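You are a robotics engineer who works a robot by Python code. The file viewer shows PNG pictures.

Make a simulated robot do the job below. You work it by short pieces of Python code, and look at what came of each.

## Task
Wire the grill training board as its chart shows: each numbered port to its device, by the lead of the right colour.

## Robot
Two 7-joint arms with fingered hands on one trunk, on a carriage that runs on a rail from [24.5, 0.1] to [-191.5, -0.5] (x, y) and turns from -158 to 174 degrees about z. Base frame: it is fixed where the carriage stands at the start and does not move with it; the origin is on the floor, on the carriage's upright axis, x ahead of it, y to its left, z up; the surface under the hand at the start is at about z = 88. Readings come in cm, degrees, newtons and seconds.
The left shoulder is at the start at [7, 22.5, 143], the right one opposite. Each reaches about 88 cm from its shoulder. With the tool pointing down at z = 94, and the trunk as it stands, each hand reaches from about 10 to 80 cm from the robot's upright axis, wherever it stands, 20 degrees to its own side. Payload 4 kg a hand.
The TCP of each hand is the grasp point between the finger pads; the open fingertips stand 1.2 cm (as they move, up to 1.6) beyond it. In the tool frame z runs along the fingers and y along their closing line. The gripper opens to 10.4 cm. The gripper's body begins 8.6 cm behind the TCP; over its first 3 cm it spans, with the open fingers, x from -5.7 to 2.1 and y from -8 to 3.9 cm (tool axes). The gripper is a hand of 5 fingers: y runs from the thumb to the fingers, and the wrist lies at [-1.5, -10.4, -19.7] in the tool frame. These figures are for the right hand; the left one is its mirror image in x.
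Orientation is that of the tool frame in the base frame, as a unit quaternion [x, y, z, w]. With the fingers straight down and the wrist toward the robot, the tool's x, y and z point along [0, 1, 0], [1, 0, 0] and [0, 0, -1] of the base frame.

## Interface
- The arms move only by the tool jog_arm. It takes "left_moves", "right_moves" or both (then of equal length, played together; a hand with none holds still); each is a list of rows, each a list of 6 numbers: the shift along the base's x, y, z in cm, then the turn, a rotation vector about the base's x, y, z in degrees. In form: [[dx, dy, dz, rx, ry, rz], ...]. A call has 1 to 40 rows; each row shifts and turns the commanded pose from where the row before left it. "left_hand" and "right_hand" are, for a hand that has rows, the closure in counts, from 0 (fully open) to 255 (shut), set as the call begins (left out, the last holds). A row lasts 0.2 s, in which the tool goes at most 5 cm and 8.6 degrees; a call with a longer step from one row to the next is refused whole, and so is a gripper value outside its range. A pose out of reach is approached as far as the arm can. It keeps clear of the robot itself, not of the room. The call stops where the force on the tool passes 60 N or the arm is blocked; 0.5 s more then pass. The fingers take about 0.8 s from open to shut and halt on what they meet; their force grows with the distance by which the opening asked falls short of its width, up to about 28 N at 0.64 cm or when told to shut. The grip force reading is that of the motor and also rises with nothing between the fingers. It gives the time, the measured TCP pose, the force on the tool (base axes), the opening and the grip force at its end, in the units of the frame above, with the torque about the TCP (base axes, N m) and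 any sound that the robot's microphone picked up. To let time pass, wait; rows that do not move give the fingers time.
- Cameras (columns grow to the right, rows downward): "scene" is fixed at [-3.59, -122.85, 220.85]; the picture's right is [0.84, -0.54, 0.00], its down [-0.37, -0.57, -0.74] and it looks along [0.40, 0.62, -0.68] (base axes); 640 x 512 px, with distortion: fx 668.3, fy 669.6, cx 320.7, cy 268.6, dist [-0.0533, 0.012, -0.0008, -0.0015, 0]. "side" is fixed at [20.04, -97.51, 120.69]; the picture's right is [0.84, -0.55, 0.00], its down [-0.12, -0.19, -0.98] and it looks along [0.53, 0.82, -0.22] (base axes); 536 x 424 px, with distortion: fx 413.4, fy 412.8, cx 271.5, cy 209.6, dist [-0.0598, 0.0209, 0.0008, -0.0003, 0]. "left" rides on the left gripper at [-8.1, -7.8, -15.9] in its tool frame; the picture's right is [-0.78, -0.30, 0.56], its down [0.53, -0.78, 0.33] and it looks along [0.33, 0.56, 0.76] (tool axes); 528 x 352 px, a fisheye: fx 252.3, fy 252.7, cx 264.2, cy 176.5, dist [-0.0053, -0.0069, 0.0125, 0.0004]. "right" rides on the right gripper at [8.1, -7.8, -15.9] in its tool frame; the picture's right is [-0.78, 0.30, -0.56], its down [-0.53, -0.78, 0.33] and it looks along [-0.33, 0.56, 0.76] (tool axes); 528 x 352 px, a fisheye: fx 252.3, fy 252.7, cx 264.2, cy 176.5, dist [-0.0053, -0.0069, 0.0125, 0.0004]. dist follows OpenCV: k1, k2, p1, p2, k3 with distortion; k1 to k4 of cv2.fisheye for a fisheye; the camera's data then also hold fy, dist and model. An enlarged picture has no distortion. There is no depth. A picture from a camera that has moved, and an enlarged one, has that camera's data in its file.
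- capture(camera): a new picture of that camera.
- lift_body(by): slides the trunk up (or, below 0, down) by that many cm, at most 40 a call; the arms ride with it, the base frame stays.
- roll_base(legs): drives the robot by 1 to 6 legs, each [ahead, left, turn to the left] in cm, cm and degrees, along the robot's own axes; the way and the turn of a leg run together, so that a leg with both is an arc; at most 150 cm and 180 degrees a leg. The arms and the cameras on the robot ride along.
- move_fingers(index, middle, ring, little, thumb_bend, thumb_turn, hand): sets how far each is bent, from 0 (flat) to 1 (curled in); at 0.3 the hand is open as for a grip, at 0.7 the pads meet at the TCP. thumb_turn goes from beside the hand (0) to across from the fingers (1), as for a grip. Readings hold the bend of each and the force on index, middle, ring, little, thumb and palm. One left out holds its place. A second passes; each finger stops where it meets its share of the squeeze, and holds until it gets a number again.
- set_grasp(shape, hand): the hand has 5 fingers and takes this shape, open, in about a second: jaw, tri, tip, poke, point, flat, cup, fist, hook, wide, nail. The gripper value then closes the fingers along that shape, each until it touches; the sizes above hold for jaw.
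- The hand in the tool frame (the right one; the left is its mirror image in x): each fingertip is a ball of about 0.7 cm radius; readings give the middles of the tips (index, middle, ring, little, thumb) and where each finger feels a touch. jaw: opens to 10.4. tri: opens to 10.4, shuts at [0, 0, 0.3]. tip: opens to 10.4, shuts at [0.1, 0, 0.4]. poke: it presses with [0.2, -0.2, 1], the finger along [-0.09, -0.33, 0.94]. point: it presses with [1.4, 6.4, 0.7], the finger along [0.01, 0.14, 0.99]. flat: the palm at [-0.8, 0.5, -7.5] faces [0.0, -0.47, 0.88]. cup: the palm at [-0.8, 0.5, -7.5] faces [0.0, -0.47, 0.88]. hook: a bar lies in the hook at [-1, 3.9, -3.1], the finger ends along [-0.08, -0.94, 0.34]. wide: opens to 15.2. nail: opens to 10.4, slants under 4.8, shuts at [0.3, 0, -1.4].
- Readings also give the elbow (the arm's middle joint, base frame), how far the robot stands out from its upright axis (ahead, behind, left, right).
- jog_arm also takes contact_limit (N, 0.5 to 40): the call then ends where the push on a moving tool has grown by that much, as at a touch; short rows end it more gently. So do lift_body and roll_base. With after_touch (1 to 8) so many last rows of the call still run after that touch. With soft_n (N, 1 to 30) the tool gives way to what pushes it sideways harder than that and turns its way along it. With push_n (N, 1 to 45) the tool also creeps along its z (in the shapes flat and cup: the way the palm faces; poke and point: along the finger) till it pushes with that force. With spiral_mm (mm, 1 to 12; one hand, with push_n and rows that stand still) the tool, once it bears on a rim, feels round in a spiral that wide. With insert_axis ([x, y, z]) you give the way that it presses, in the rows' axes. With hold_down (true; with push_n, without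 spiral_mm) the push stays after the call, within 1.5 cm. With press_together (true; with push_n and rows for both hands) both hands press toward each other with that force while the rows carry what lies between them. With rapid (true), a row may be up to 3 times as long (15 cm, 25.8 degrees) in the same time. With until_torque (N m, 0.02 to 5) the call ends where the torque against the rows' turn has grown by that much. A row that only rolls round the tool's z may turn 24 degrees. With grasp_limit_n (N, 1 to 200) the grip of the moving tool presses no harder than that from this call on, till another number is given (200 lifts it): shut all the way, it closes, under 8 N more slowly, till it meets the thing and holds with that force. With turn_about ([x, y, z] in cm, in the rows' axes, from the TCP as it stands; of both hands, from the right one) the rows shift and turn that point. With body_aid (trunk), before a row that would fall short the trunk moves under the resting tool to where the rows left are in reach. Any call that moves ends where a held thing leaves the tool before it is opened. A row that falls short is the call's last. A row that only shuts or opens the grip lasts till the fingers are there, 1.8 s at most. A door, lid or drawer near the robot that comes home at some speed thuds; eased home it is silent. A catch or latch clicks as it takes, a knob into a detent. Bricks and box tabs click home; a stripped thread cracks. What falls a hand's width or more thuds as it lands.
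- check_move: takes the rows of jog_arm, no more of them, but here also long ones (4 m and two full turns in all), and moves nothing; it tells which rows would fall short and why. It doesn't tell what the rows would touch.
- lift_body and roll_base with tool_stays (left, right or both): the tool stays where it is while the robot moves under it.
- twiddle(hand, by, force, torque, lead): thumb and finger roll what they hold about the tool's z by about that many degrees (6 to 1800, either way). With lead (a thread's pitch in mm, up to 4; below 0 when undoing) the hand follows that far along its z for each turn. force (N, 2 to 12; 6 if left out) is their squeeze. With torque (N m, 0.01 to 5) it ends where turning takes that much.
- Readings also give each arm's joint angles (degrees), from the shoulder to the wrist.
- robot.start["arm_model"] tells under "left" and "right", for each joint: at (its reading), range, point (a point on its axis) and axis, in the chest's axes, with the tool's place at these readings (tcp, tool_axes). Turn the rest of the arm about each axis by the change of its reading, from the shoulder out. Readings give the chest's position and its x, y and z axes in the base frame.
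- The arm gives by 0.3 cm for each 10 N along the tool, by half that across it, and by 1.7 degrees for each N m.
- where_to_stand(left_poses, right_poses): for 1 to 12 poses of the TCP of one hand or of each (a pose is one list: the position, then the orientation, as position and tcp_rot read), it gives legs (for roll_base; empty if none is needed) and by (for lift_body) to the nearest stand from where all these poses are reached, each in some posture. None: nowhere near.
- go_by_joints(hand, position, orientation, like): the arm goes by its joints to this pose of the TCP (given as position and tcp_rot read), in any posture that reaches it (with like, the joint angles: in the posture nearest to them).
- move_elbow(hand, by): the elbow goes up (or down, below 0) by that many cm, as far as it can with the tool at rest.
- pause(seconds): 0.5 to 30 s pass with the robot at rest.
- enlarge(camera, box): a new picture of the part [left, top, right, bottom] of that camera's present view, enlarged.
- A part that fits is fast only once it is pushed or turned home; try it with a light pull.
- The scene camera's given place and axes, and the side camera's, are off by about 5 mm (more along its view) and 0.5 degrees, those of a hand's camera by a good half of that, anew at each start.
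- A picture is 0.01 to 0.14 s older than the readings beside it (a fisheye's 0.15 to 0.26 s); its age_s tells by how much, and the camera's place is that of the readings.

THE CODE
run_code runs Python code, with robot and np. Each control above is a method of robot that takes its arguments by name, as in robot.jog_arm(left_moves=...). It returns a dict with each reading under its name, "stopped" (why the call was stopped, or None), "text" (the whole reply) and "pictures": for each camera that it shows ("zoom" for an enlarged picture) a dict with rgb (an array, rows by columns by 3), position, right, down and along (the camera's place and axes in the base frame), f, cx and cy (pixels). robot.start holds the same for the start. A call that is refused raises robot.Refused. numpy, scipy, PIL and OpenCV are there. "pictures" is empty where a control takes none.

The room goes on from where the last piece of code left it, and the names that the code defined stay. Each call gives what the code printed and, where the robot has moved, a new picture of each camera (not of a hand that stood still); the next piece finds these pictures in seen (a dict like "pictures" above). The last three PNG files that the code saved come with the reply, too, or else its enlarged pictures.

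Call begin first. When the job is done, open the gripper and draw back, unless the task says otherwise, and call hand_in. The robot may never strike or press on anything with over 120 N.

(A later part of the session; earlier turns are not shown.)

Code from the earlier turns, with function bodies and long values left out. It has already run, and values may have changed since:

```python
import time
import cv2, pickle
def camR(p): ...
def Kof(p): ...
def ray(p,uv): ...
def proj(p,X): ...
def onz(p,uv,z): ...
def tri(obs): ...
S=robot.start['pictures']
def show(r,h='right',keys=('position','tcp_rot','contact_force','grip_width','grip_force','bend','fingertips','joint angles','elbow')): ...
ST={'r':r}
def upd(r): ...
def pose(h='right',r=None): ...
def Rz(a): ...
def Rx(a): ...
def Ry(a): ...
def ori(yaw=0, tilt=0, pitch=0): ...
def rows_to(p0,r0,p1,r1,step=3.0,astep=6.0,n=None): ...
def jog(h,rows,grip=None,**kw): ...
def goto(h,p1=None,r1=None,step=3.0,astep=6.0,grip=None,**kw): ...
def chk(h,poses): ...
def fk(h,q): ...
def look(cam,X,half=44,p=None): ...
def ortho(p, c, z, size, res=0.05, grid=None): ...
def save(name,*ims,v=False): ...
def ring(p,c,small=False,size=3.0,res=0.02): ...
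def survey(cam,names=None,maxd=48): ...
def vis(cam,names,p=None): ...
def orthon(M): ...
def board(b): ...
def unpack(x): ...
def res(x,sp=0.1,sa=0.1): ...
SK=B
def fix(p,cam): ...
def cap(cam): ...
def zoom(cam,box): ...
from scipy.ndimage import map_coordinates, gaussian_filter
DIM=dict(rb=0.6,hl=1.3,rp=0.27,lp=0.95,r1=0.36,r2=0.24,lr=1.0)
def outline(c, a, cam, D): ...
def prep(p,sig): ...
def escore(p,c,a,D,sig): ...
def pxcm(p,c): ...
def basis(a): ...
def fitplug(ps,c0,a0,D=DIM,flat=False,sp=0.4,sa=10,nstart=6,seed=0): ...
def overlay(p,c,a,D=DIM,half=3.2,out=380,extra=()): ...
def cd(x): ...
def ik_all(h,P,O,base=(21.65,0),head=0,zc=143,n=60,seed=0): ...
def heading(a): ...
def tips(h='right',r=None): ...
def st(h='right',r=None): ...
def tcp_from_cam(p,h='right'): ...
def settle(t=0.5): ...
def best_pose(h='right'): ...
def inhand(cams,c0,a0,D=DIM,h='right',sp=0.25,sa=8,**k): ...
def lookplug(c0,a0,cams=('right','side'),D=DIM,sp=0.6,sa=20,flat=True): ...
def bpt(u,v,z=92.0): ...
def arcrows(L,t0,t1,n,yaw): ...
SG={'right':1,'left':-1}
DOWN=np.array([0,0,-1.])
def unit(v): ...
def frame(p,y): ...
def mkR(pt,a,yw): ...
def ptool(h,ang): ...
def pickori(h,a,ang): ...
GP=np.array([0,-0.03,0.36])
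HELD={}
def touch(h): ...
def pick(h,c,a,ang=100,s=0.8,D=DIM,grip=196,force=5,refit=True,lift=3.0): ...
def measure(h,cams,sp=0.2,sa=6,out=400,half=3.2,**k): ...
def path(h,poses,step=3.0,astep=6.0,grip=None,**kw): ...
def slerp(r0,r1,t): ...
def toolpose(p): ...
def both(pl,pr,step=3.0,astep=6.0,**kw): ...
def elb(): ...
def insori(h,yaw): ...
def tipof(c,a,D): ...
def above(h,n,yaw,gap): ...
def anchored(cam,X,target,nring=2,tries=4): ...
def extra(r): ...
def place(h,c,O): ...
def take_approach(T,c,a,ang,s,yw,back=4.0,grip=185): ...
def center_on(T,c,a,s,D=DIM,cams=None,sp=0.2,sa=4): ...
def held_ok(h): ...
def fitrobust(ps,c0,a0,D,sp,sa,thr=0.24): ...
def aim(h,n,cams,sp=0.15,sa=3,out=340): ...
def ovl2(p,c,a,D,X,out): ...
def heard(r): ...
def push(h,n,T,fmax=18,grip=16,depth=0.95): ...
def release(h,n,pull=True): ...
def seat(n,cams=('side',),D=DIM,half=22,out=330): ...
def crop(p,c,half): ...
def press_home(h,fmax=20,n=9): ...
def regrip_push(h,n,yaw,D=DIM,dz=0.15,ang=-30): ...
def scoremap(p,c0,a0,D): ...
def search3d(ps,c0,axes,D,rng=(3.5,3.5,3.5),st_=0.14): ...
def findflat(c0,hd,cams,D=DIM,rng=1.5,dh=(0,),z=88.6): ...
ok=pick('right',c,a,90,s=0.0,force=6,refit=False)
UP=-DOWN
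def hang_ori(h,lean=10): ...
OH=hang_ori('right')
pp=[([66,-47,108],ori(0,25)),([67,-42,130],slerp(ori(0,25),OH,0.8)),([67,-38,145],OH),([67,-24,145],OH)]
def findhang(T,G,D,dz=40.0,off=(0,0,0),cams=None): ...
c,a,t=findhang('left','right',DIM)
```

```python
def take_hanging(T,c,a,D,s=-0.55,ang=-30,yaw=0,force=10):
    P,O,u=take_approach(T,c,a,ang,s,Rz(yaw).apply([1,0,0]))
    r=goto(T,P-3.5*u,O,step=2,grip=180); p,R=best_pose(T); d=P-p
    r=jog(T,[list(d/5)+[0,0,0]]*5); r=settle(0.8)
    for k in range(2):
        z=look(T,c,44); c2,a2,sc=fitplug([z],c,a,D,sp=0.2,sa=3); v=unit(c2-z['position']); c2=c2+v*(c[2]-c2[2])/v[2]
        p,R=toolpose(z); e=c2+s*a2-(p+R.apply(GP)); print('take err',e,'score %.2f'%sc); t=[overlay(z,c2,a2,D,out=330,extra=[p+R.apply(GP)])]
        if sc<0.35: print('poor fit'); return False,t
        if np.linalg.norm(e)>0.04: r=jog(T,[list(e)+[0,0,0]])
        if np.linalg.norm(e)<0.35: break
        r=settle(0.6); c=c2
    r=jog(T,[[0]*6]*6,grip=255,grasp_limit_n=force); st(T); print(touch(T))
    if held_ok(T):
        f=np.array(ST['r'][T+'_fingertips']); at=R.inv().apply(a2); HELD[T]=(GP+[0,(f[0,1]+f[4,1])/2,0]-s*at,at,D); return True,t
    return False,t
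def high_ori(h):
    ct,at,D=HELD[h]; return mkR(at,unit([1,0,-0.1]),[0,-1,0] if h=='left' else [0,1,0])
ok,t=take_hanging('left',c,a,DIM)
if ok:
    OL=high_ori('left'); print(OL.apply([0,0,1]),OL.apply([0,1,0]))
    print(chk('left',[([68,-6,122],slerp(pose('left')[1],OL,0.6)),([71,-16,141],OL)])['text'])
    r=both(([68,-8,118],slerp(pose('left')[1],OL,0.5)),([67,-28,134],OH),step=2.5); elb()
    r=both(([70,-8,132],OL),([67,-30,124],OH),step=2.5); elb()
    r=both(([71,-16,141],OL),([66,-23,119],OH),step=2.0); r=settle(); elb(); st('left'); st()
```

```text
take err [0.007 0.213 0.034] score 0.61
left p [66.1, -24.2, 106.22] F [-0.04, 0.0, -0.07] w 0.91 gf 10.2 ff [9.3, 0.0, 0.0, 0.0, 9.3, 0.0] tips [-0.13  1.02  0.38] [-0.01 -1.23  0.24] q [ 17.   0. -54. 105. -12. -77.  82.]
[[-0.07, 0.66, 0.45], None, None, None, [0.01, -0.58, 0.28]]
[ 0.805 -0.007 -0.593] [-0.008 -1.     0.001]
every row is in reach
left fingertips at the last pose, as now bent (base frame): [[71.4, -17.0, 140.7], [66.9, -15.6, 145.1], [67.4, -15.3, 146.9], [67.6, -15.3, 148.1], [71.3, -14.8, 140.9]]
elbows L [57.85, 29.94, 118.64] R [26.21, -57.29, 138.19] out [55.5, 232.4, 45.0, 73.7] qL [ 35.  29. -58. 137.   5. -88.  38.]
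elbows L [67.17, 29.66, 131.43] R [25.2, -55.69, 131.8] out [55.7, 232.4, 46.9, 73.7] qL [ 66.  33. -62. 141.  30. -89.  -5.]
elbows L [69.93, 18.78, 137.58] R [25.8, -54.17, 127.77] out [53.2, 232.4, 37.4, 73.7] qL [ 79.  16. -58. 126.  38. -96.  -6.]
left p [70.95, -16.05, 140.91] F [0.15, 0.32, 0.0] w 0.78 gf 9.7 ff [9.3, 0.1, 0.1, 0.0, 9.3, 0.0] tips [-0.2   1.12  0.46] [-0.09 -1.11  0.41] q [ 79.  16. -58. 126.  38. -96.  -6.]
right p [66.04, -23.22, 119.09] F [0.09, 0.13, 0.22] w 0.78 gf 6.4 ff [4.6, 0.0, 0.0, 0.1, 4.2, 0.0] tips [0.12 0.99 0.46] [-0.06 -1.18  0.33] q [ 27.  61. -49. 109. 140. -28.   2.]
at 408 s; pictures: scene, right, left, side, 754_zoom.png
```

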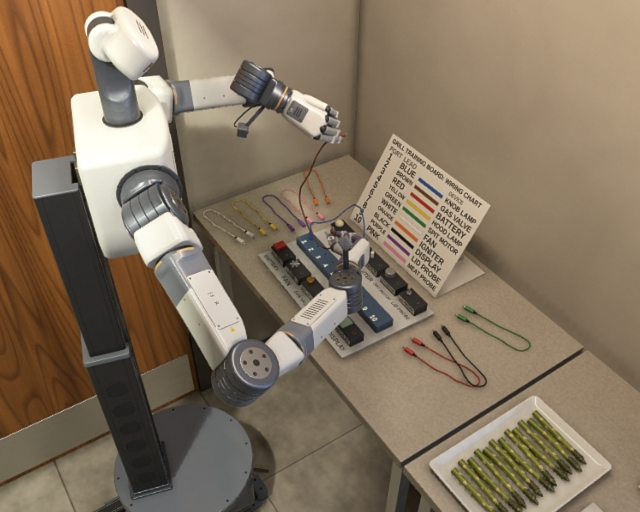

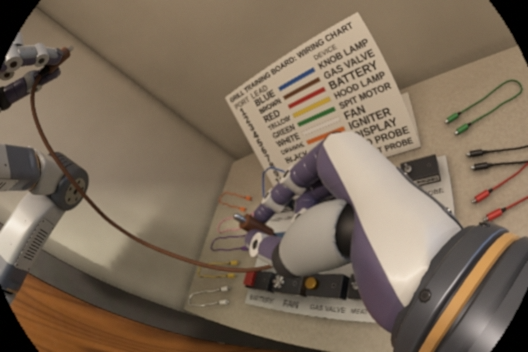

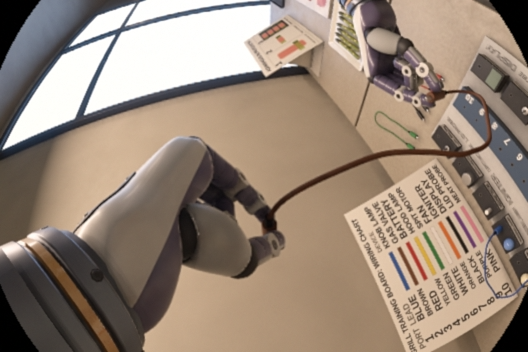

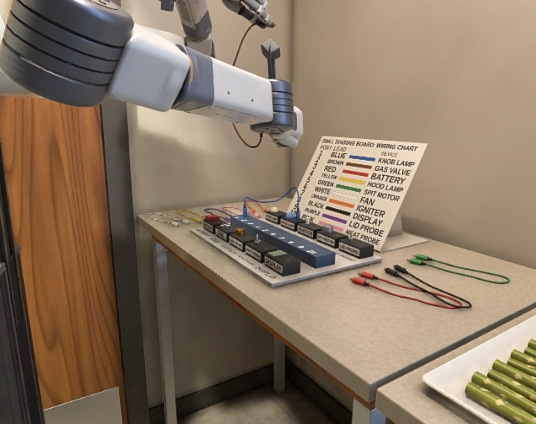

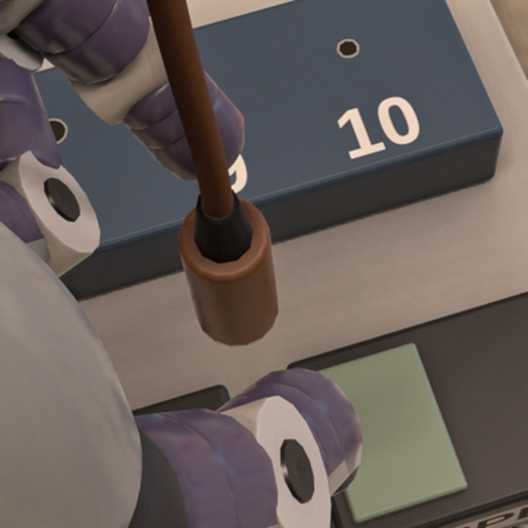

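```python
r=jog('right',[[0]*6]*3,grip=175); HELD.pop('right')
r=path('right',[([66,-28,118],OH),([66,-28,107],ori(0,30))],grip=180); r=upd(robot.move_elbow(hand='right',by=-8)); r=settle(2); elb(); st('left')
c,a,t=findhang('right','left',DIM,dz=36,off=(-4.5,0,0))
ok,t2=take_hanging('right',c,a,DIM); save('a.png',*t,*t2)
if ok: r=jog('left',[[0,0.5,-1.5,0,0,0]]*2)
```

```text
elbows L [70.1, 18.72, 137.91] R [26.03, -50.62, 122.48] out [53.6, 232.4, 37.5, 73.7] qL [ 79.  16. -58. 126.  37. -96.  -6.]
left p [70.95, -16.01, 140.9] F [-0.16, -0.09, 0.01] w 0.7 gf 10.2 ff [9.5, 0.0, 0.1, 0.0, 9.6, 0.0] tips [-0.06  1.04  0.38] [-0.03 -1.1   0.28] q [ 79.  16. -58. 126.  37. -96.  -6.]
search [ 64.85 -12.33 108.58] 0.26 rel [ -6.1    3.68 -32.32]
hang [ 64.701 -12.971 108.701] [ 0.1   -0.195 -0.976] [0.26, 0.27]
take err [ 0.1    0.179 -0.053] score 0.14
poor fit
at 420 s; pictures: scene, right, side, a.png
```

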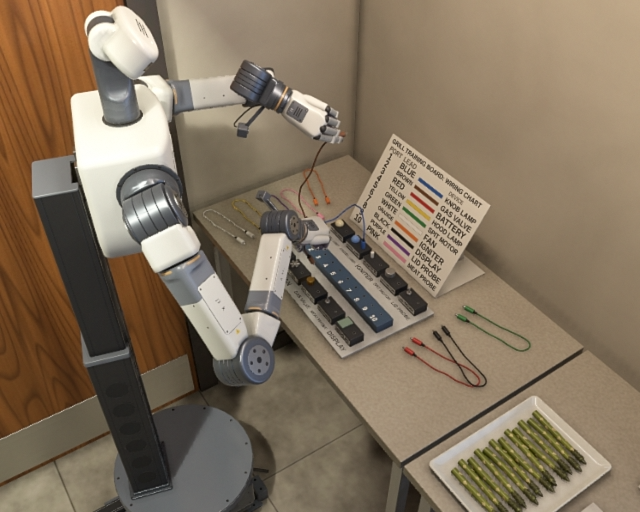

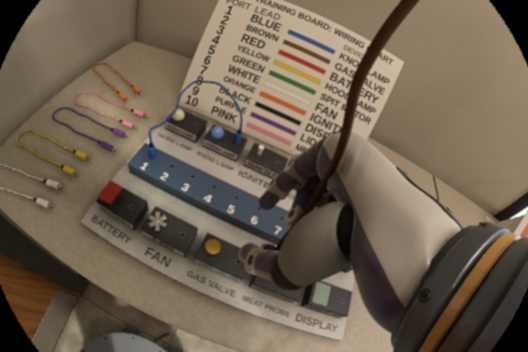

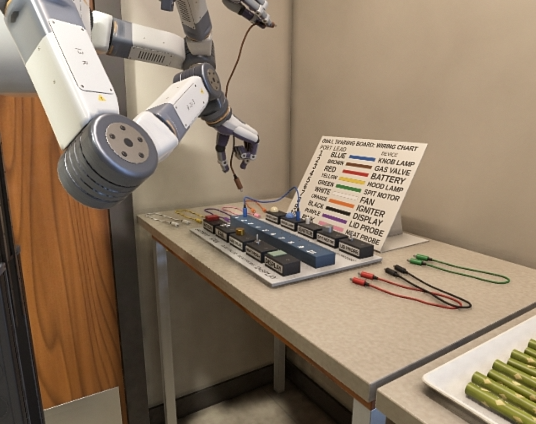

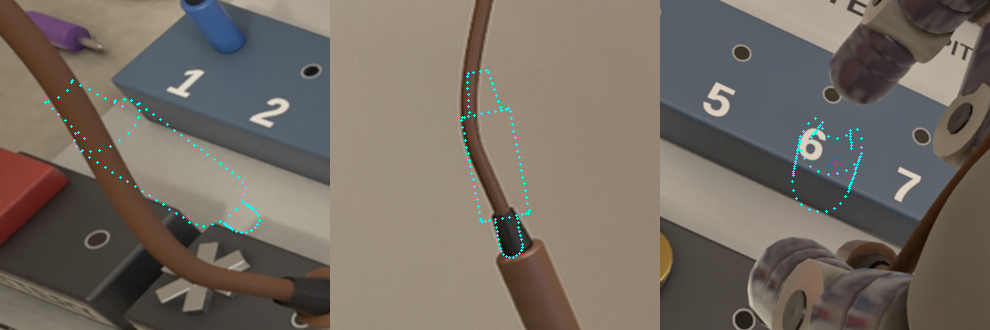

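```python
AXES=[DOWN]+[Rz(az).apply(Ry(-t).apply(DOWN)) for t,n in((16,6),(32,10)) for az in np.arange(n)*360/n]
def findhang(T,G,D,dz=40.0,off=(0,0,0),cams=(),axes=None,rng=(4,4,4)):
    c0=pose(G)[0]+[0,0,-dz]+np.array(off,float)
    ps=[look(T,c0,90),look('side',c0,50)]+[look(cm,c0,50) for cm in cams]
    c,a,s=search3d(ps,c0,[DOWN],D,rng,0.16)
    if s<0.45: c,a,s=search3d(ps,c0,axes or AXES,D,rng,0.16)
    print('search',c,a,round(s,2),'rel',c-pose(G)[0])
    ps=[look(T,c,44),look('side',c,45)]+[look(cm,c,45) for cm in cams]
    c,a,s=fitrobust(ps,c,a,D,0.2,8); sc=[round(float(escore(p,c,a,D,1.5)),2) for p in ps]; print('hang',c,a,sc)
    return c,a,(sorted(sc)[-2]>0.33),[overlay(p,c,a,D,half=4,out=330) for p in ps]
r=goto('right',[65,-24,106],ori(0,30),step=2); r=settle(2)
c,a,ok,t=findhang('right','left',DIM,dz=36,off=(-5,1,0)); save('a.png',*t)
```

```text
search [ 65.16 -13.89 105.86] [ 0.429  0.311 -0.848] 0.5 rel [ -5.8    2.12 -35.04]
hang [ 65.164 -13.919 105.883] [ 0.478  0.265 -0.838] [0.26, 0.49]
at 424 s; pictures: scene, right, side, a.png
```

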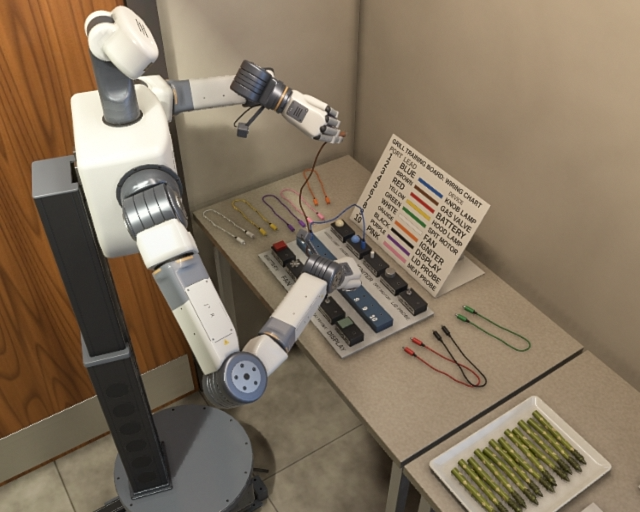

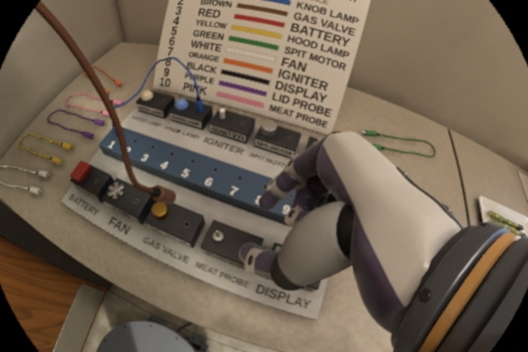

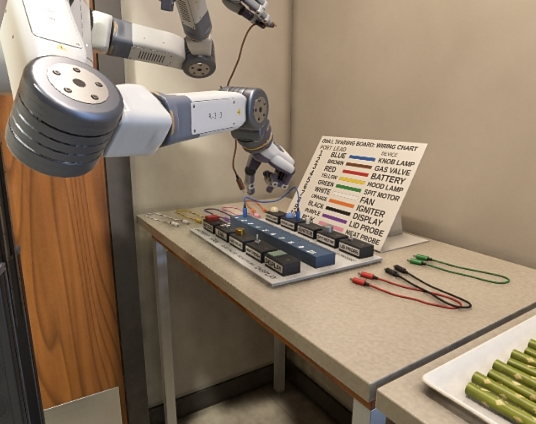

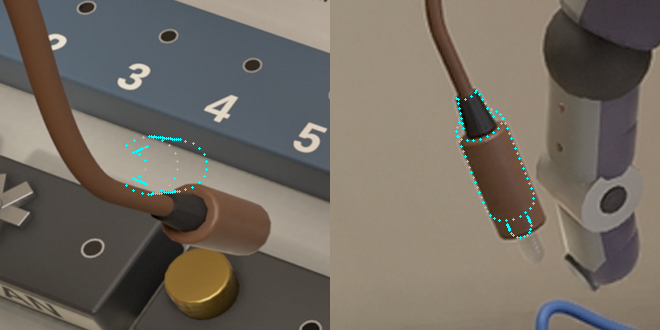

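```python
def outl2(p,c,a,D):
    P,T=outline(c,a,p['position'],D); uv=proj(p,P); t=proj(p,P+0.01*T/np.linalg.norm(T,axis=1)[:,None])-uv; L=np.linalg.norm(t,axis=1)+1e-9
    w=L/L.max(); return uv,t/L[:,None],w
def escore(p,c,a,D,sig):
    uv,t,w=outl2(p,c,a,D); gx,gy=prep(p,sig)
    H,W=gx.shape[:2]; x=np.clip(uv[:,0],0,W-1.001); y=np.clip(uv[:,1],0,H-1.001); i=y.astype(int);j=x.astype(int);fy=(y-i)[:,None];fx=(x-j)[:,None]
    bl=lambda g:g[i,j]*(1-fy)*(1-fx)+g[i+1,j]*fy*(1-fx)+g[i,j+1]*(1-fy)*fx+g[i+1,j+1]*fy*fx
    GX,GY=bl(gx),bl(gy)
    gn=np.linalg.norm(-t[:,1:]*GX+t[:,:1]*GY,axis=1); gt=np.linalg.norm(t[:,:1]*GX+t[:,1:]*GY,axis=1)
    e=np.maximum(gn-gt,0); return float(np.sum(w*e/(e+0.6))/(0.75*w.sum()+0.25*70))
def scoremap(p,c0,a0,D):
    k=pxcm(p,c0); s=min(1.0,16.0/k)
    if 'eo' not in p:
        im=cv2.resize(p['rgb'],None,fx=s,fy=s,interpolation=cv2.INTER_AREA); sig=max(1.0,0.09*k*s)
        g=cv2.GaussianBlur(np.sqrt(im.astype(np.float32)+4),(0,0),sig); gx=cv2.Sobel(g,cv2.CV_32F,1,0)*sig/8; gy=cv2.Sobel(g,cv2.CV_32F,0,1)*sig/8; E=[]
        for th in np.arange(18)*np.pi/18:
            tx,ty=np.cos(th),np.sin(th); e=np.maximum(np.linalg.norm(-ty*gx+tx*gy,axis=2)-np.linalg.norm(tx*gx+ty*gy,axis=2),0); E.append((e/(e+0.6)).astype(np.float32))
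        p['eo']=(E,s)
    E,s=p['eo']; uv,t,w=outl2(p,c0,a0,D); off=(uv-proj(p,c0))*s; acc=np.zeros_like(E[0]); H,W=acc.shape
    for o,tt,ww in zip(off,t,w):
        acc+=ww*cv2.warpAffine(E[int(round(np.arctan2(tt[1],tt[0])/np.pi*18))%18],np.array([[1,0,-o[0]],[0,1,-o[1]]],np.float32),(W,H))
    return acc/(0.75*w.sum()+0.25*70),s
t0=time.time(); c,a,ok,t=findhang('right','left',DIM,dz=36,off=(-5,1,0)); save('a.png',*t); print(ok,time.time()-t0)
```

```text
search [ 64.36 -15.17 106.18] [ 0.429  0.311 -0.848] 0.43 rel [ -6.6    0.84 -34.72]
hang [ 64.373 -15.449 106.167] [ 0.497  0.264 -0.827] [0.19, 0.51]
False 22.2226140499115
at 424 s; pictures: a.png
```

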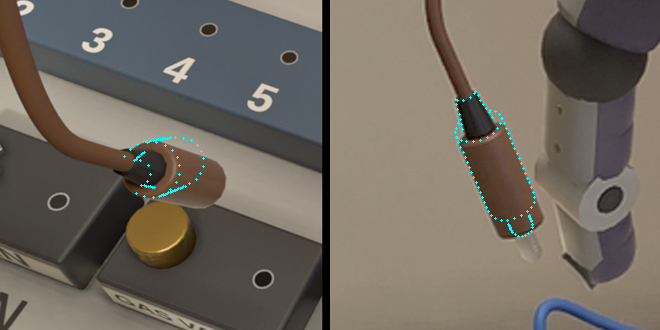

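```python
def search2(ps,c0,D,rng=5.0,amax=48,a0=DOWN):
    p=ps[0]; v=unit(c0-p['position']); dn=unit(a0-v*(a0@v)); rt=np.cross(v,dn); best=[]; u0=proj(p,c0); k=pxcm(p,c0)
    for th in np.arange(-amax,amax+1,6):
        a=np.cos(np.radians(th))*dn+np.sin(np.radians(th))*rt; m,s=scoremap(p,c0,unit(a+0.25*v),D)
        yy,xx=np.mgrid[:m.shape[0],:m.shape[1]]; m=m*(np.hypot(xx/s-u0[0],yy/s-u0[1])<rng*k*1.2); i,j=np.unravel_index(np.argmax(m),m.shape); best.append((m[i,j],a,((j+.5)/s-.5,(i+.5)/s-.5)))
    _,a,uv=max(best,key=lambda b:b[0]); v=ray(p,uv); d0=(c0-p['position'])@v
    c,a,s=fitplug([p],p['position']+v*d0,a,D,sp=0.1,sa=8,nstart=3); v=unit(c-p['position']); an=unit(a-v*(a@v)); d0=(c0-p['position'])@v; out=[]
    ds=np.arange(-rng,rng,0.08); pts=p['position']+np.outer(d0+ds,v)
    for ph in np.arange(-48,49,8):
        aa=np.cos(np.radians(ph))*an+np.sin(np.radians(ph))*v; tot=0
        for q in ps[1:]:
            m,s=scoremap(q,c0,aa,D); m=cv2.dilate(m,np.ones((5,5),np.uint8)); uv=proj(q,pts); tot=tot+map_coordinates(m,[(uv[:,1]+.5)*s-.5,(uv[:,0]+.5)*s-.5],order=1,cval=0)
        i=np.argmax(tot); out.append((tot[i]+0.5*escore(p,c,aa,D,2.5),pts[i],aa))
    out.sort(key=lambda o:-o[0]); res_=[fitplug(ps,o[1],o[2],D,sp=0.1,sa=3,nstart=2) for o in out[:3]]
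    return max(res_,key=lambda o:o[2])
def findhang(T,G,D,dz=40.0,off=(0,0,0),cams=(),first='side'):
    c0=pose(G)[0]+[0,0,-dz]+np.array(off,float); cs=[first,T]+list(cams)
    ps=[look(cm,c0,90 if cm==T else 50) for cm in cs]
    c,a,s=search2(ps,c0,D); print('search',c,a,round(s,2),'rel',c-pose(G)[0])
    ps[1]=look(T,c,44)
    c,a,s=fitrobust(ps,c,a,D,0.1,4); sc=[round(float(escore(p,c,a,D,1.5)),2) for p in ps]; print('hang',c,a,sc)
    return c,a,(sorted(sc)[-2]>0.36),[overlay(p,c,a,D,half=4,out=300) for p in ps]
t0=time.time(); c,a,ok,t=findhang('right','left',DIM,dz=35,off=(-5,1,0),cams=('left',)); save('a.png',*t); print(ok,time.time()-t0)
```

```text
search [ 64.347 -15.714 105.855] [ 0.395 -0.036 -0.918] 0.4 rel [ -6.613   0.296 -35.045]
hang [ 64.35  -15.694 105.839] [ 0.396 -0.042 -0.917] [0.58, 0.48, 0.19]
True 39.23255276679993
at 424 s; pictures: a.png
```

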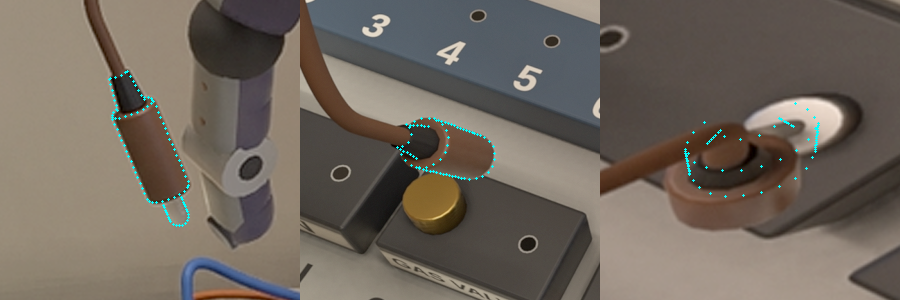

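```python
ok,t2=take_hanging('right',c,a,DIM)
if ok:
    print(chk('left',[([70,-2,125],insori('left',-40)),([72,6,110],insori('left',0))])['text'])
    r=both(([70,-6,128],insori('left',-50)),([66,-20,107],insori('right',-10)),step=2.5); r=upd(robot.move_elbow(hand='left',by=-20)); elb()
    r=both(([72,6,110],insori('left',0)),([66,-18,103],insori('right',-30)),step=2.5); r=settle(); elb(); st('left'); st()
    c,a,t=measure('right',['right','side','left'],sp=0.15,sa=4,out=300); c,a,t3=measure('left',['left','side','right'],sp=0.15,sa=4,out=300); save('a.png',*t,*t3)
```

```text
take err [ 0.01  -0.127  0.004] score 0.52
right p [63.98, -15.85, 106.49] F [-0.05, -0.06, -0.16] w 0.97 gf 10.1 ff [8.7, 0.0, 0.1, 0.0, 8.7, 0.0] tips [0.05 0.79 0.42] [-0.07 -1.4   0.15] q [ -3.  36. -34. 124.  18. -35.  38.]
[[0.21, 0.38, 0.43], None, None, None, [-0.06, -0.81, 0.2]]
every row is in reach
left fingertips at the last pose, as now bent (base frame): [[73.1, 5.7, 109.8], [71.8, 9.7, 114.7], [71.5, 11.6, 114.5], [71.4, 12.8, 114.3], [70.9, 5.9, 109.8]]
elbows L [57.88, 17.52, 116.6] R [26.3, -42.71, 114.9] out [53.7, 232.4, 30.8, 73.7] qL [  35.    5.   -5.  119.   56. -114.   21.]
elbows L [36.18, 28.78, 110.06] R [22.94, -33.99, 110.55] out [48.7, 232.4, 37.5, 73.7] qL [ -8.  15.   0. 132.  24. -76.  38.]
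left p [72.11, 5.82, 109.89] F [0.49, -0.03, 0.22] w 0.79 gf 10.2 ff [9.4, 0.0, 0.1, 0.1, 9.4, 0.1] tips [-0.11  1.13  0.44] [ 0.04 -1.05  0.22] q [ -8.  15.   0. 132.  24. -76.  38.]
right p [65.89, -17.77, 103.09] F [-0.19, 0.0, 0.03] w 0.75 gf 9.8 ff [8.7, 0.0, 0.0, 0.1, 8.8, 0.1] tips [0.07 0.85 0.4 ] [ 0.03 -1.29  0.22] q [ -1.  20. -32. 122.  -1. -67.  65.]
plug [ 65.619 -17.576 102.28 ] [-0.006  0.01  -1.   ] score 0.46 [0.38, 0.43, 0.54] in tool [-0.183 -0.341  0.752] [-0.467 -0.025  0.884] angle -27.9
plug [ 72.169   5.75  109.181] [-0.007  0.053 -0.999] score 0.18 [0.32, 0.07, 0.19] in tool [0.316 0.03  0.701] [ 0.557 -0.013  0.831] angle 33.8
at 438 s; pictures: scene, right, left, side, a.png
```

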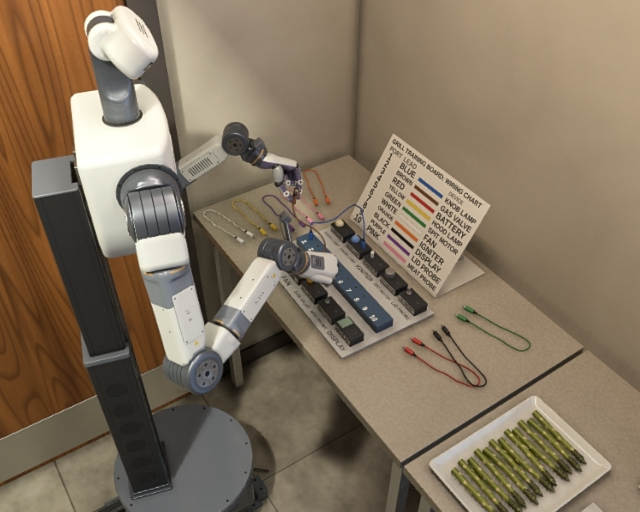

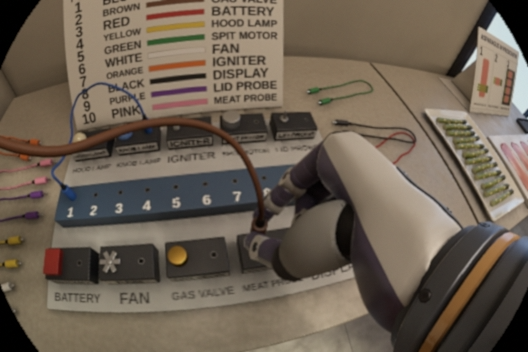

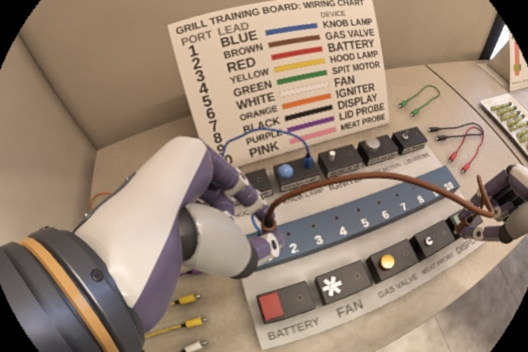

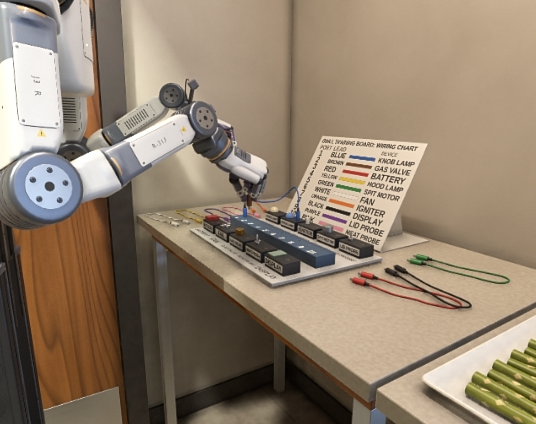

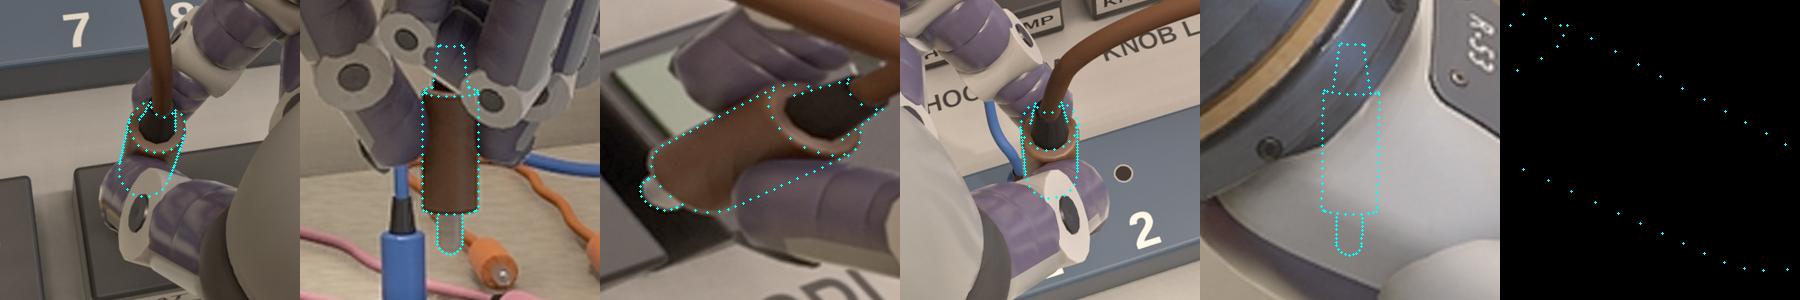

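```python
def push(h,n,T,fmax=21,grip=18,miss=0.22):
    d=SK[n]-T; log=[]; snap=False
    r=jog(h,[[d[0],d[1],d[2]+0.3,0,0,0]]+[[0]*6]*2); z0=pose(h)[0][2]-0.3
    if r[h+'_mean force'][2]>2.5: print('early contact',r[h+'_mean force']); return False
    tight=False; cmd=-0.3
    for i in range(22):
        dz=0.3 if i<2 else 0.22; F=np.array(ST['r'][h+'_mean force']); lat=F[:2]*0.04 if np.hypot(F[0],F[1])>1.3 else np.zeros(2)
        r=jog(h,[[lat[0],lat[1],-dz,0,0,0]]+[[0]*6]*2); F=np.array(r[h+'_mean force']); hd=heard(r); cmd+=dz; dep=z0-pose(h)[0][2]
        log.append('%.2f:%.1f%s%s'%(dep,F[2],'(%.1f,%.1f)'%(F[0],F[1]) if np.hypot(F[0],F[1])>1.3 else '','*'+hd[0][7:] if hd else ''))
        if r['stopped']: break
        if any('snap' in x for x in hd): snap=True
        if not tight and F[2]>4.5 and dep<miss and cmd<0.6: log.append('MISS?'); break
        if F[2]>(19 if snap else fmax) or np.hypot(F[0],F[1])>6: break
        if not tight and F[2]>3 and dep>=miss:
            r=jog(h,[[0]*6]*2,grip=255,grasp_limit_n=grip); tight=True
    print(' '.join(log)); return snap
def insert(h,n,yaw,cams,pre=4.0,go=True,**k):
    D=HELD[h][2]
    r=goto(h,*above(h,n,yaw,pre),step=2.5,contact_limit=None) if False else goto(h,*above(h,n,yaw,pre),step=2.5)
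    r=goto(h,*above(h,n,yaw,1.0),step=1,contact_limit=3); r=settle()
    for k_ in range(3):
        c,a,T,t=aim(h,n,cams); tilt=np.degrees(np.arccos(-a[2])); off=np.linalg.norm((T-SK[n])[:2])
        if tilt<3 and off<0.45: break
        P,O=above(h,n,yaw,1.0); P0,R0_=best_pose(h); Pm,_=pose(h); r=goto(h,P+(Pm-P0),O,step=1); r=settle()
    save('a.png',*t)
    if not go or tilt>4 or off>0.5: return T
    ok=push(h,n,T,**k)
    if ok:
        release(h,n,pull=False); save('a.png',*t,*seat(n,('side',),D,out=340))
    return ok
ok=insert('right','gas',-75,['right','left','side']); elb()
```

```text
tip-socket [-0.397 -0.042  0.931] axis [-0.014  0.052 -0.999] scores [0.35, 0.24, 0.35] anch [2, 1, 1]
tip-socket [0.055 0.008 1.079] axis [-0.007 -0.013 -1.   ] scores [0.38, 0.26, 0.37] anch [2, 1, 1]
-0.06:-0.3 0.17:2.0 0.28:3.6 0.56:5.0 0.54:7.4 0.59:9.2 0.72:11.8 1.00:9.5*snap 1.04:12.5 1.09:16.9(-1.3,-1.0) 1.23:19.3(-1.1,-0.9)
pull [-0.88, 1.41, -0.34] []
right p [62.94, -14.8, 98.89] F [0.4, -0.4, 0.2] w 2.35 gf 0.1 ff [0.0, 0.0, 0.1, 0.0, 0.1, 0.0] tips [0.01 1.79 0.39] [ 0.01 -1.89  0.3 ] q [ -4.   4. -49. 109. -48. -92. 111.]
seat gas off [ 0.001 -0.027 -0.091] axis [-0.042 -0.077 -0.996] 0.5
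elbows L [36.58, 29.23, 110.23] R [23.92, -24.49, 108.9] out [48.7, 232.4, 37.5, 73.7] qL [ -7.  15.   0. 132.  24. -76.  38.]
at 460 s; pictures: scene, right, side, a.png
```

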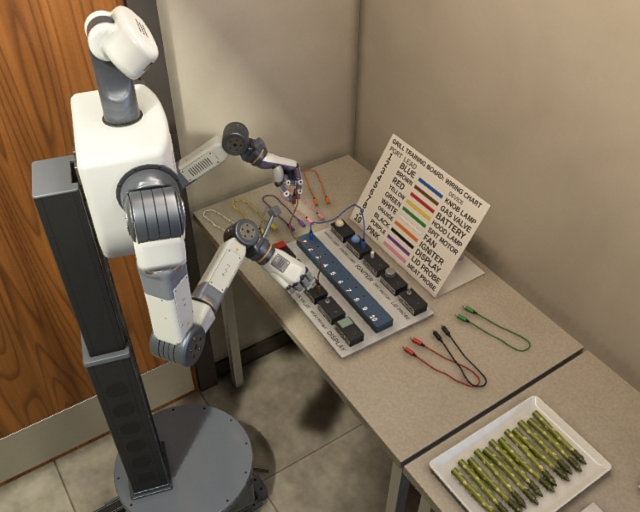

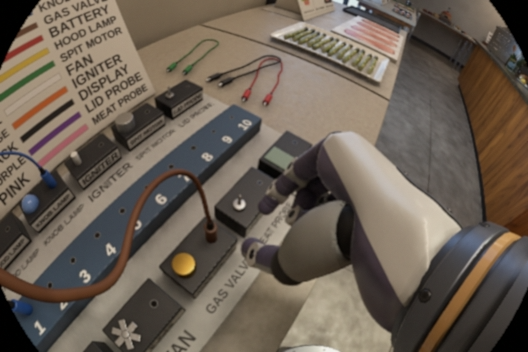

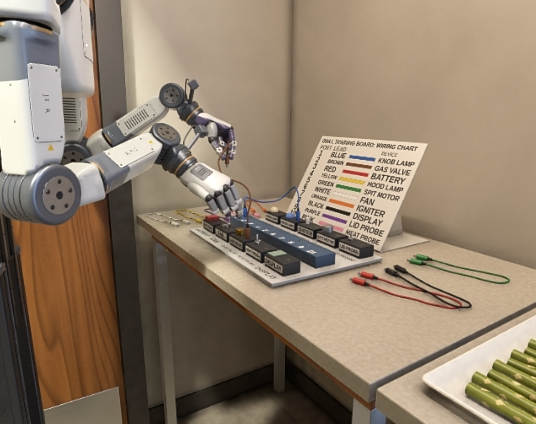

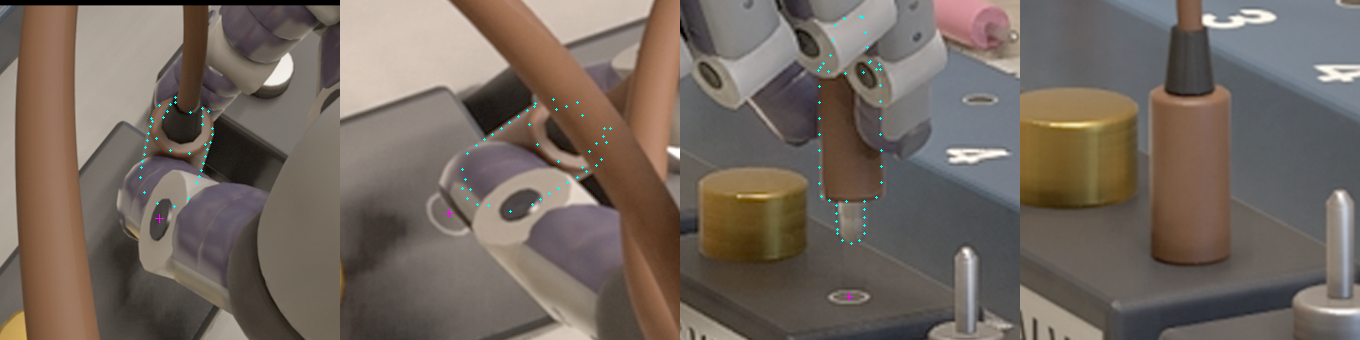

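```python
r=path('right',[([60,-20,103],ori(-60,30)),([74,-30,105],ori(10,40))],grip=185); elb()
P,O=above('left',2,88,1.0); print(chk('left',[(P+[-2,0,8],insori('left',45)),(P+[0,0,4],O),(P,O)])['text'])
r=goto('left',P+[-2,0,9],insori('left',45)); elb(); r=goto('left',P+[0,0,6],O); elb()
T=insert('left',2,88,['left','right','side'],go=False); elb()
```

```text
elbows L [36.45, 29.15, 110.16] R [34.77, -49.71, 123.82] out [63.3, 232.4, 37.5, 73.7] qL [ -7.  15.   0. 132.  24. -76.  38.]
every row is in reach
left fingertips at the last pose, as now bent (base frame): [[77.5, 3.2, 95.7], [73.2, 1.9, 100.5], [71.4, 1.7, 100.1], [70.1, 1.6, 99.8], [77.3, 1.0, 95.7]]
elbows L [37.67, 23.83, 109.39] R [34.97, -49.7, 124.13] out [63.3, 232.4, 33.4, 73.7] qL [ -3.   9. -27. 120. -31. -82.  96.]
elbows L [43.97, 15.42, 110.1] R [35.11, -49.88, 124.02] out [63.2, 232.4, 28.7, 73.7] qL [  12.   -2.  -33.   95.  -47. -109.  132.]
tip-socket [-0.195 -0.111  0.899] axis [-0.035 -0.023 -0.999] scores [0.29, 0.25, 0.3] anch [2, 1, 1]
elbows L [43.66, 15.66, 110.03] R [34.88, -49.93, 123.85] out [63.3, 232.4, 28.7, 73.7] qL [  11.   -2.  -34.   86.  -45. -102.  140.]
at 471 s; pictures: scene, right, left, side, a.png
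```

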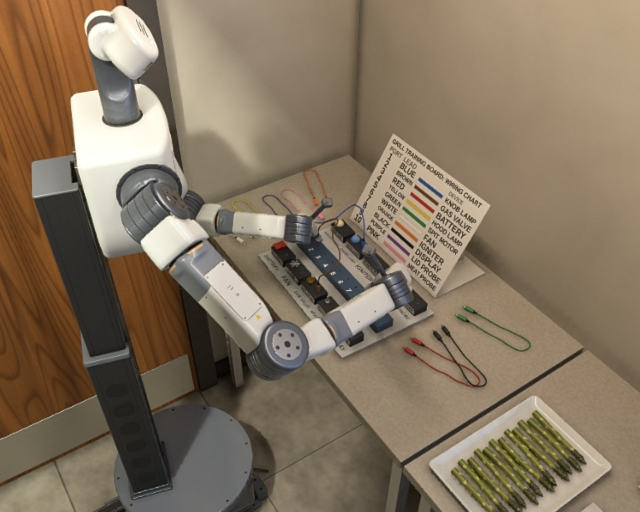

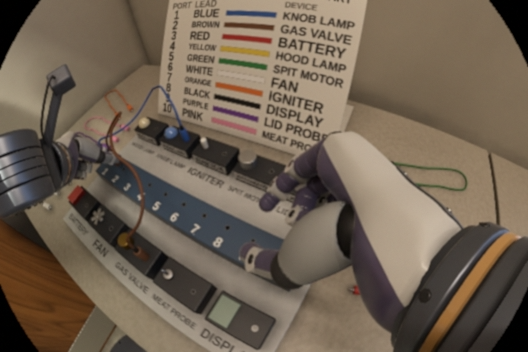

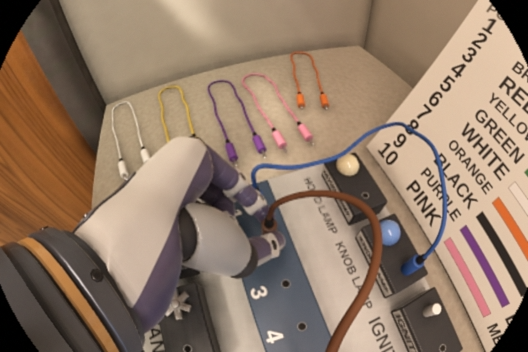

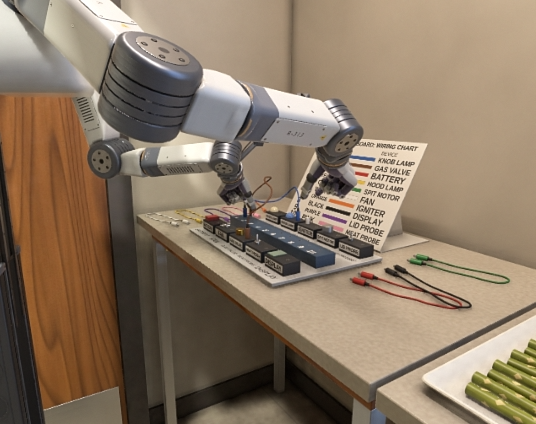

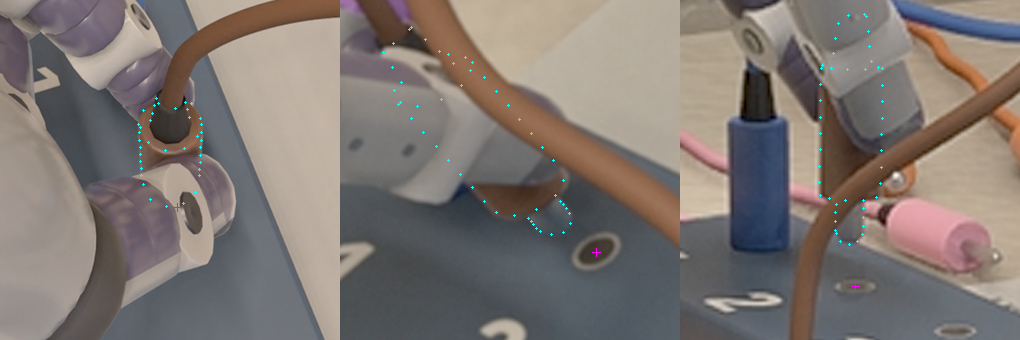

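```python
ok=push('left',2,T)
if ok:
    release('left',2,pull=False)
    r=path('left',[([70,4,106],ori(70,-30)),([68,8,112],ori(10,-25))],grip=185); r=settle(); elb()
    save('a.png',*seat(2,('side',)),look('side',[75,-5,98],60)['rgb'],look('scene',[76,-5,96],70)['rgb'])
```

```text
-0.01:-0.1 0.32:2.2 0.51:5.4 0.55:6.2 0.84:8.9 0.76:10.9(0.5,1.8) 1.19:9.1*snap 1.28:11.0(-0.4,1.3) 1.32:13.7 1.28:17.2(-0.9,1.4) 1.31:19.4(-1.6,1.5)
pull [-0.06, -1.05, 0.08] []
left p [72.68, 2.2, 98.69] F [0.1, 0.6, 0.7] w 2.44 gf 0.2 ff [0.0, 0.0, 0.0, 0.0, 0.0, 0.1] tips [-0.1  1.7  0.4] [-0.03 -1.94  0.23] q [   6.   -1.  -37.   97.  -47. -109.  137.]
STOPPED: stopped in row 14 (left hand): the arm was blocked (forearm on something outside); the commanded pose is now the measured one
path residual [ 0.59 -1.43 -1.49] 16.4
elbows L [39.57, 35.63, 112.87] R [34.98, -49.94, 123.84] out [63.3, 232.4, 45.8, 73.7] qL [ -5.  30. -26. 142.  -8. -91.  86.]
seat 2 off [ 0.011 -0.027 -0.056] axis [-0.025 -0.046 -0.999] 0.48
at 491 s; pictures: scene, left, side, a.png
```

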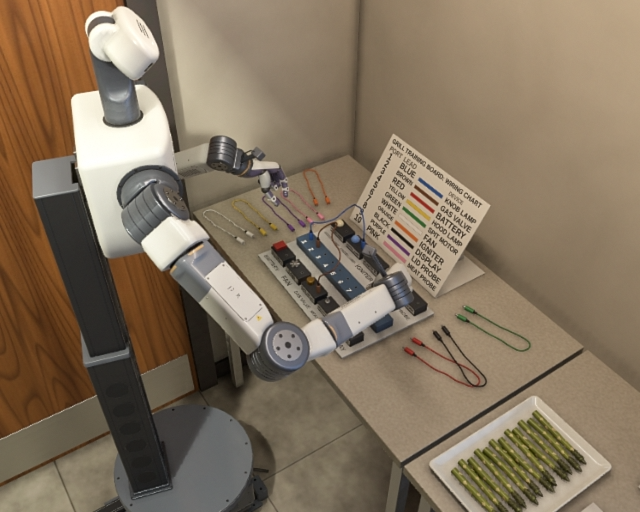

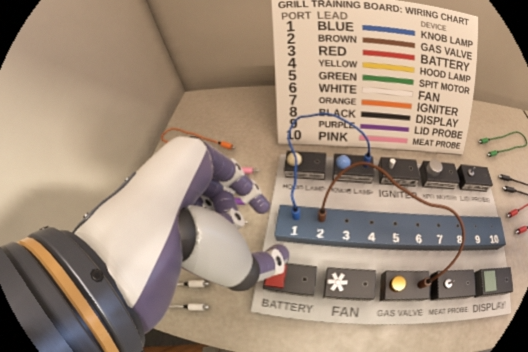

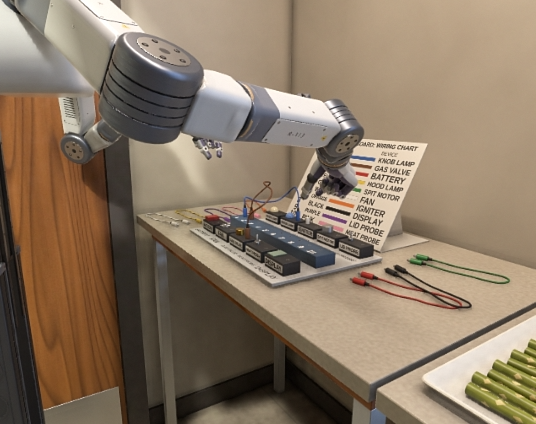

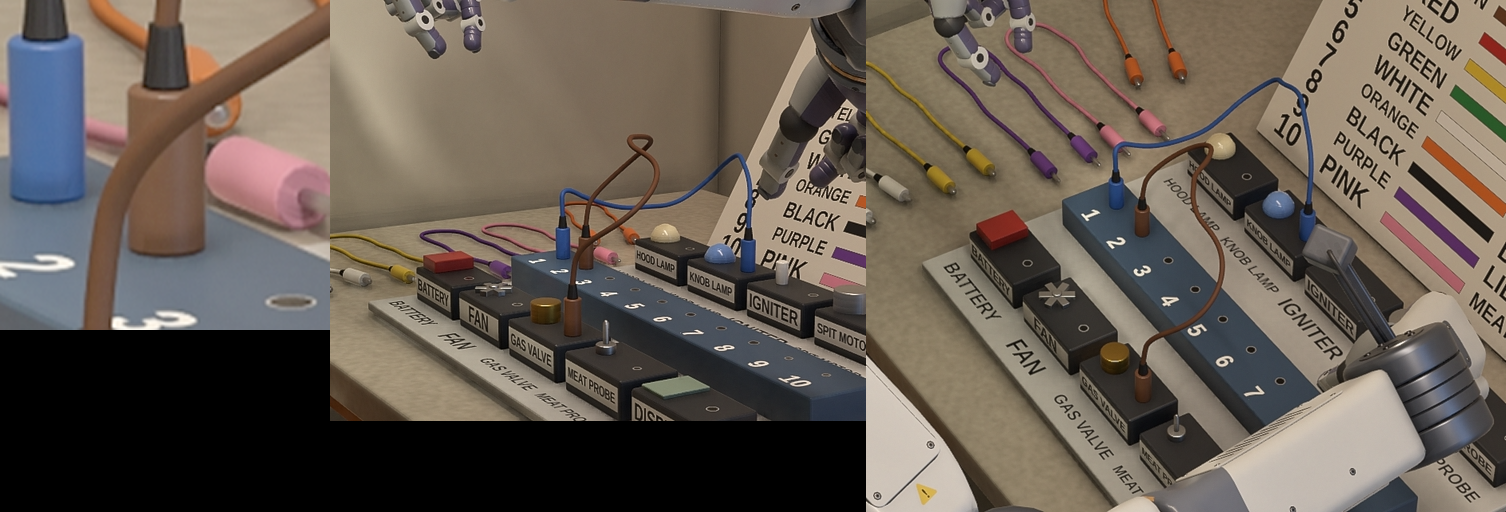

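```python
r=jog('left',[[1.5,-2,-0.5,0,0,0]]*3); elb()
class Guard(Exception): pass
def run(L=None,R=None,lg=None,rg=None,**kw):
    n=len(L if L is not None else R); i=0; hd=[]
    while i<n:
        j=n
        if L is not None:
            ey=ST['r']['left_elbow'][1]; budget=max(3.0,(33-ey)*0.9); acc=0; j=i
            while j<n:
                acc+=np.linalg.norm(L[j][:3])+np.radians(np.linalg.norm(L[j][3:]))*22
                if acc>budget and j>i: break
                j+=1
        j=min(j,i+40); a={}
        if L is not None:
            a['left_moves']=[[float(v) for v in x] for x in L[i:j]]
            if lg is not None and i==0: a['left_hand']=int(lg)
        if R is not None:
            a['right_moves']=[[float(v) for v in x] for x in R[i:j]]
            if rg is not None and i==0: a['right_hand']=int(rg)
        e0=ST['r']['left_elbow'][1]; r=upd(robot.jog_arm(**a,**kw)); i=j
        if r['stopped']:
            print('STOPPED:',r['stopped'][:110])
            if 'blocked' in r['stopped'] or 'left the tool' in r['stopped']: raise Guard(r['stopped'])
            break
        e=r['left_elbow']
        if L is not None and e[1]>30.5 and e[1]>e0+0.3:
            if e[2]>r['chest position'][2]-31.5: r=upd(robot.move_elbow(hand='left',by=-8)); e=r['left_elbow']
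            if e[1]>32.3: raise Guard('left elbow near the wall: %s'%e)
    return r
def jog(h,rows,grip=None,**kw):
    return run(L=rows,lg=grip,**kw) if h=='left' else run(R=rows,rg=grip,**kw)
def both(pl,pr,step=3.0,astep=6.0,**kw):
    (pl0,rl0),(pr0,rr0)=pose('left'),pose('right')
    pl=(np.array(pl[0],float),pl[1]); pr=(np.array(pr[0],float),pr[1])
    n=max(len(rows_to(pl0,rl0,*pl,step,astep)),len(rows_to(pr0,rr0,*pr,step,astep)))
    r=run(rows_to(pl0,rl0,*pl,n=n),rows_to(pr0,rr0,*pr,n=n),**kw)
    for h,t in(('left',pl),('right',pr)):
        e=pose(h)[0]-t[0]
        if np.linalg.norm(e)>0.6: print(h,'residual',e)
    return r
r=goto('left',[72,-2,112],ori(0,-25)); elb()
save('a.png',zoom('scene',[40,0,260,260])['rgb'],cv2.resize(S['scene']['rgb'][0:260,40:260],None,fx=2,fy=2))
```

```text
elbows L [43.79, 28.96, 111.17] R [34.98, -49.94, 123.84] out [63.3, 232.4, 40.4, 73.7] qL [  5.  20. -31. 129. -12. -91.  84.]
elbows L [43.78, 26.3, 110.5] R [34.98, -49.94, 123.84] out [63.3, 232.4, 37.5, 73.7] qL [  6.  15. -20. 130.   8. -87.  52.]
at 496 s; pictures: scene, left, side, a.png
```

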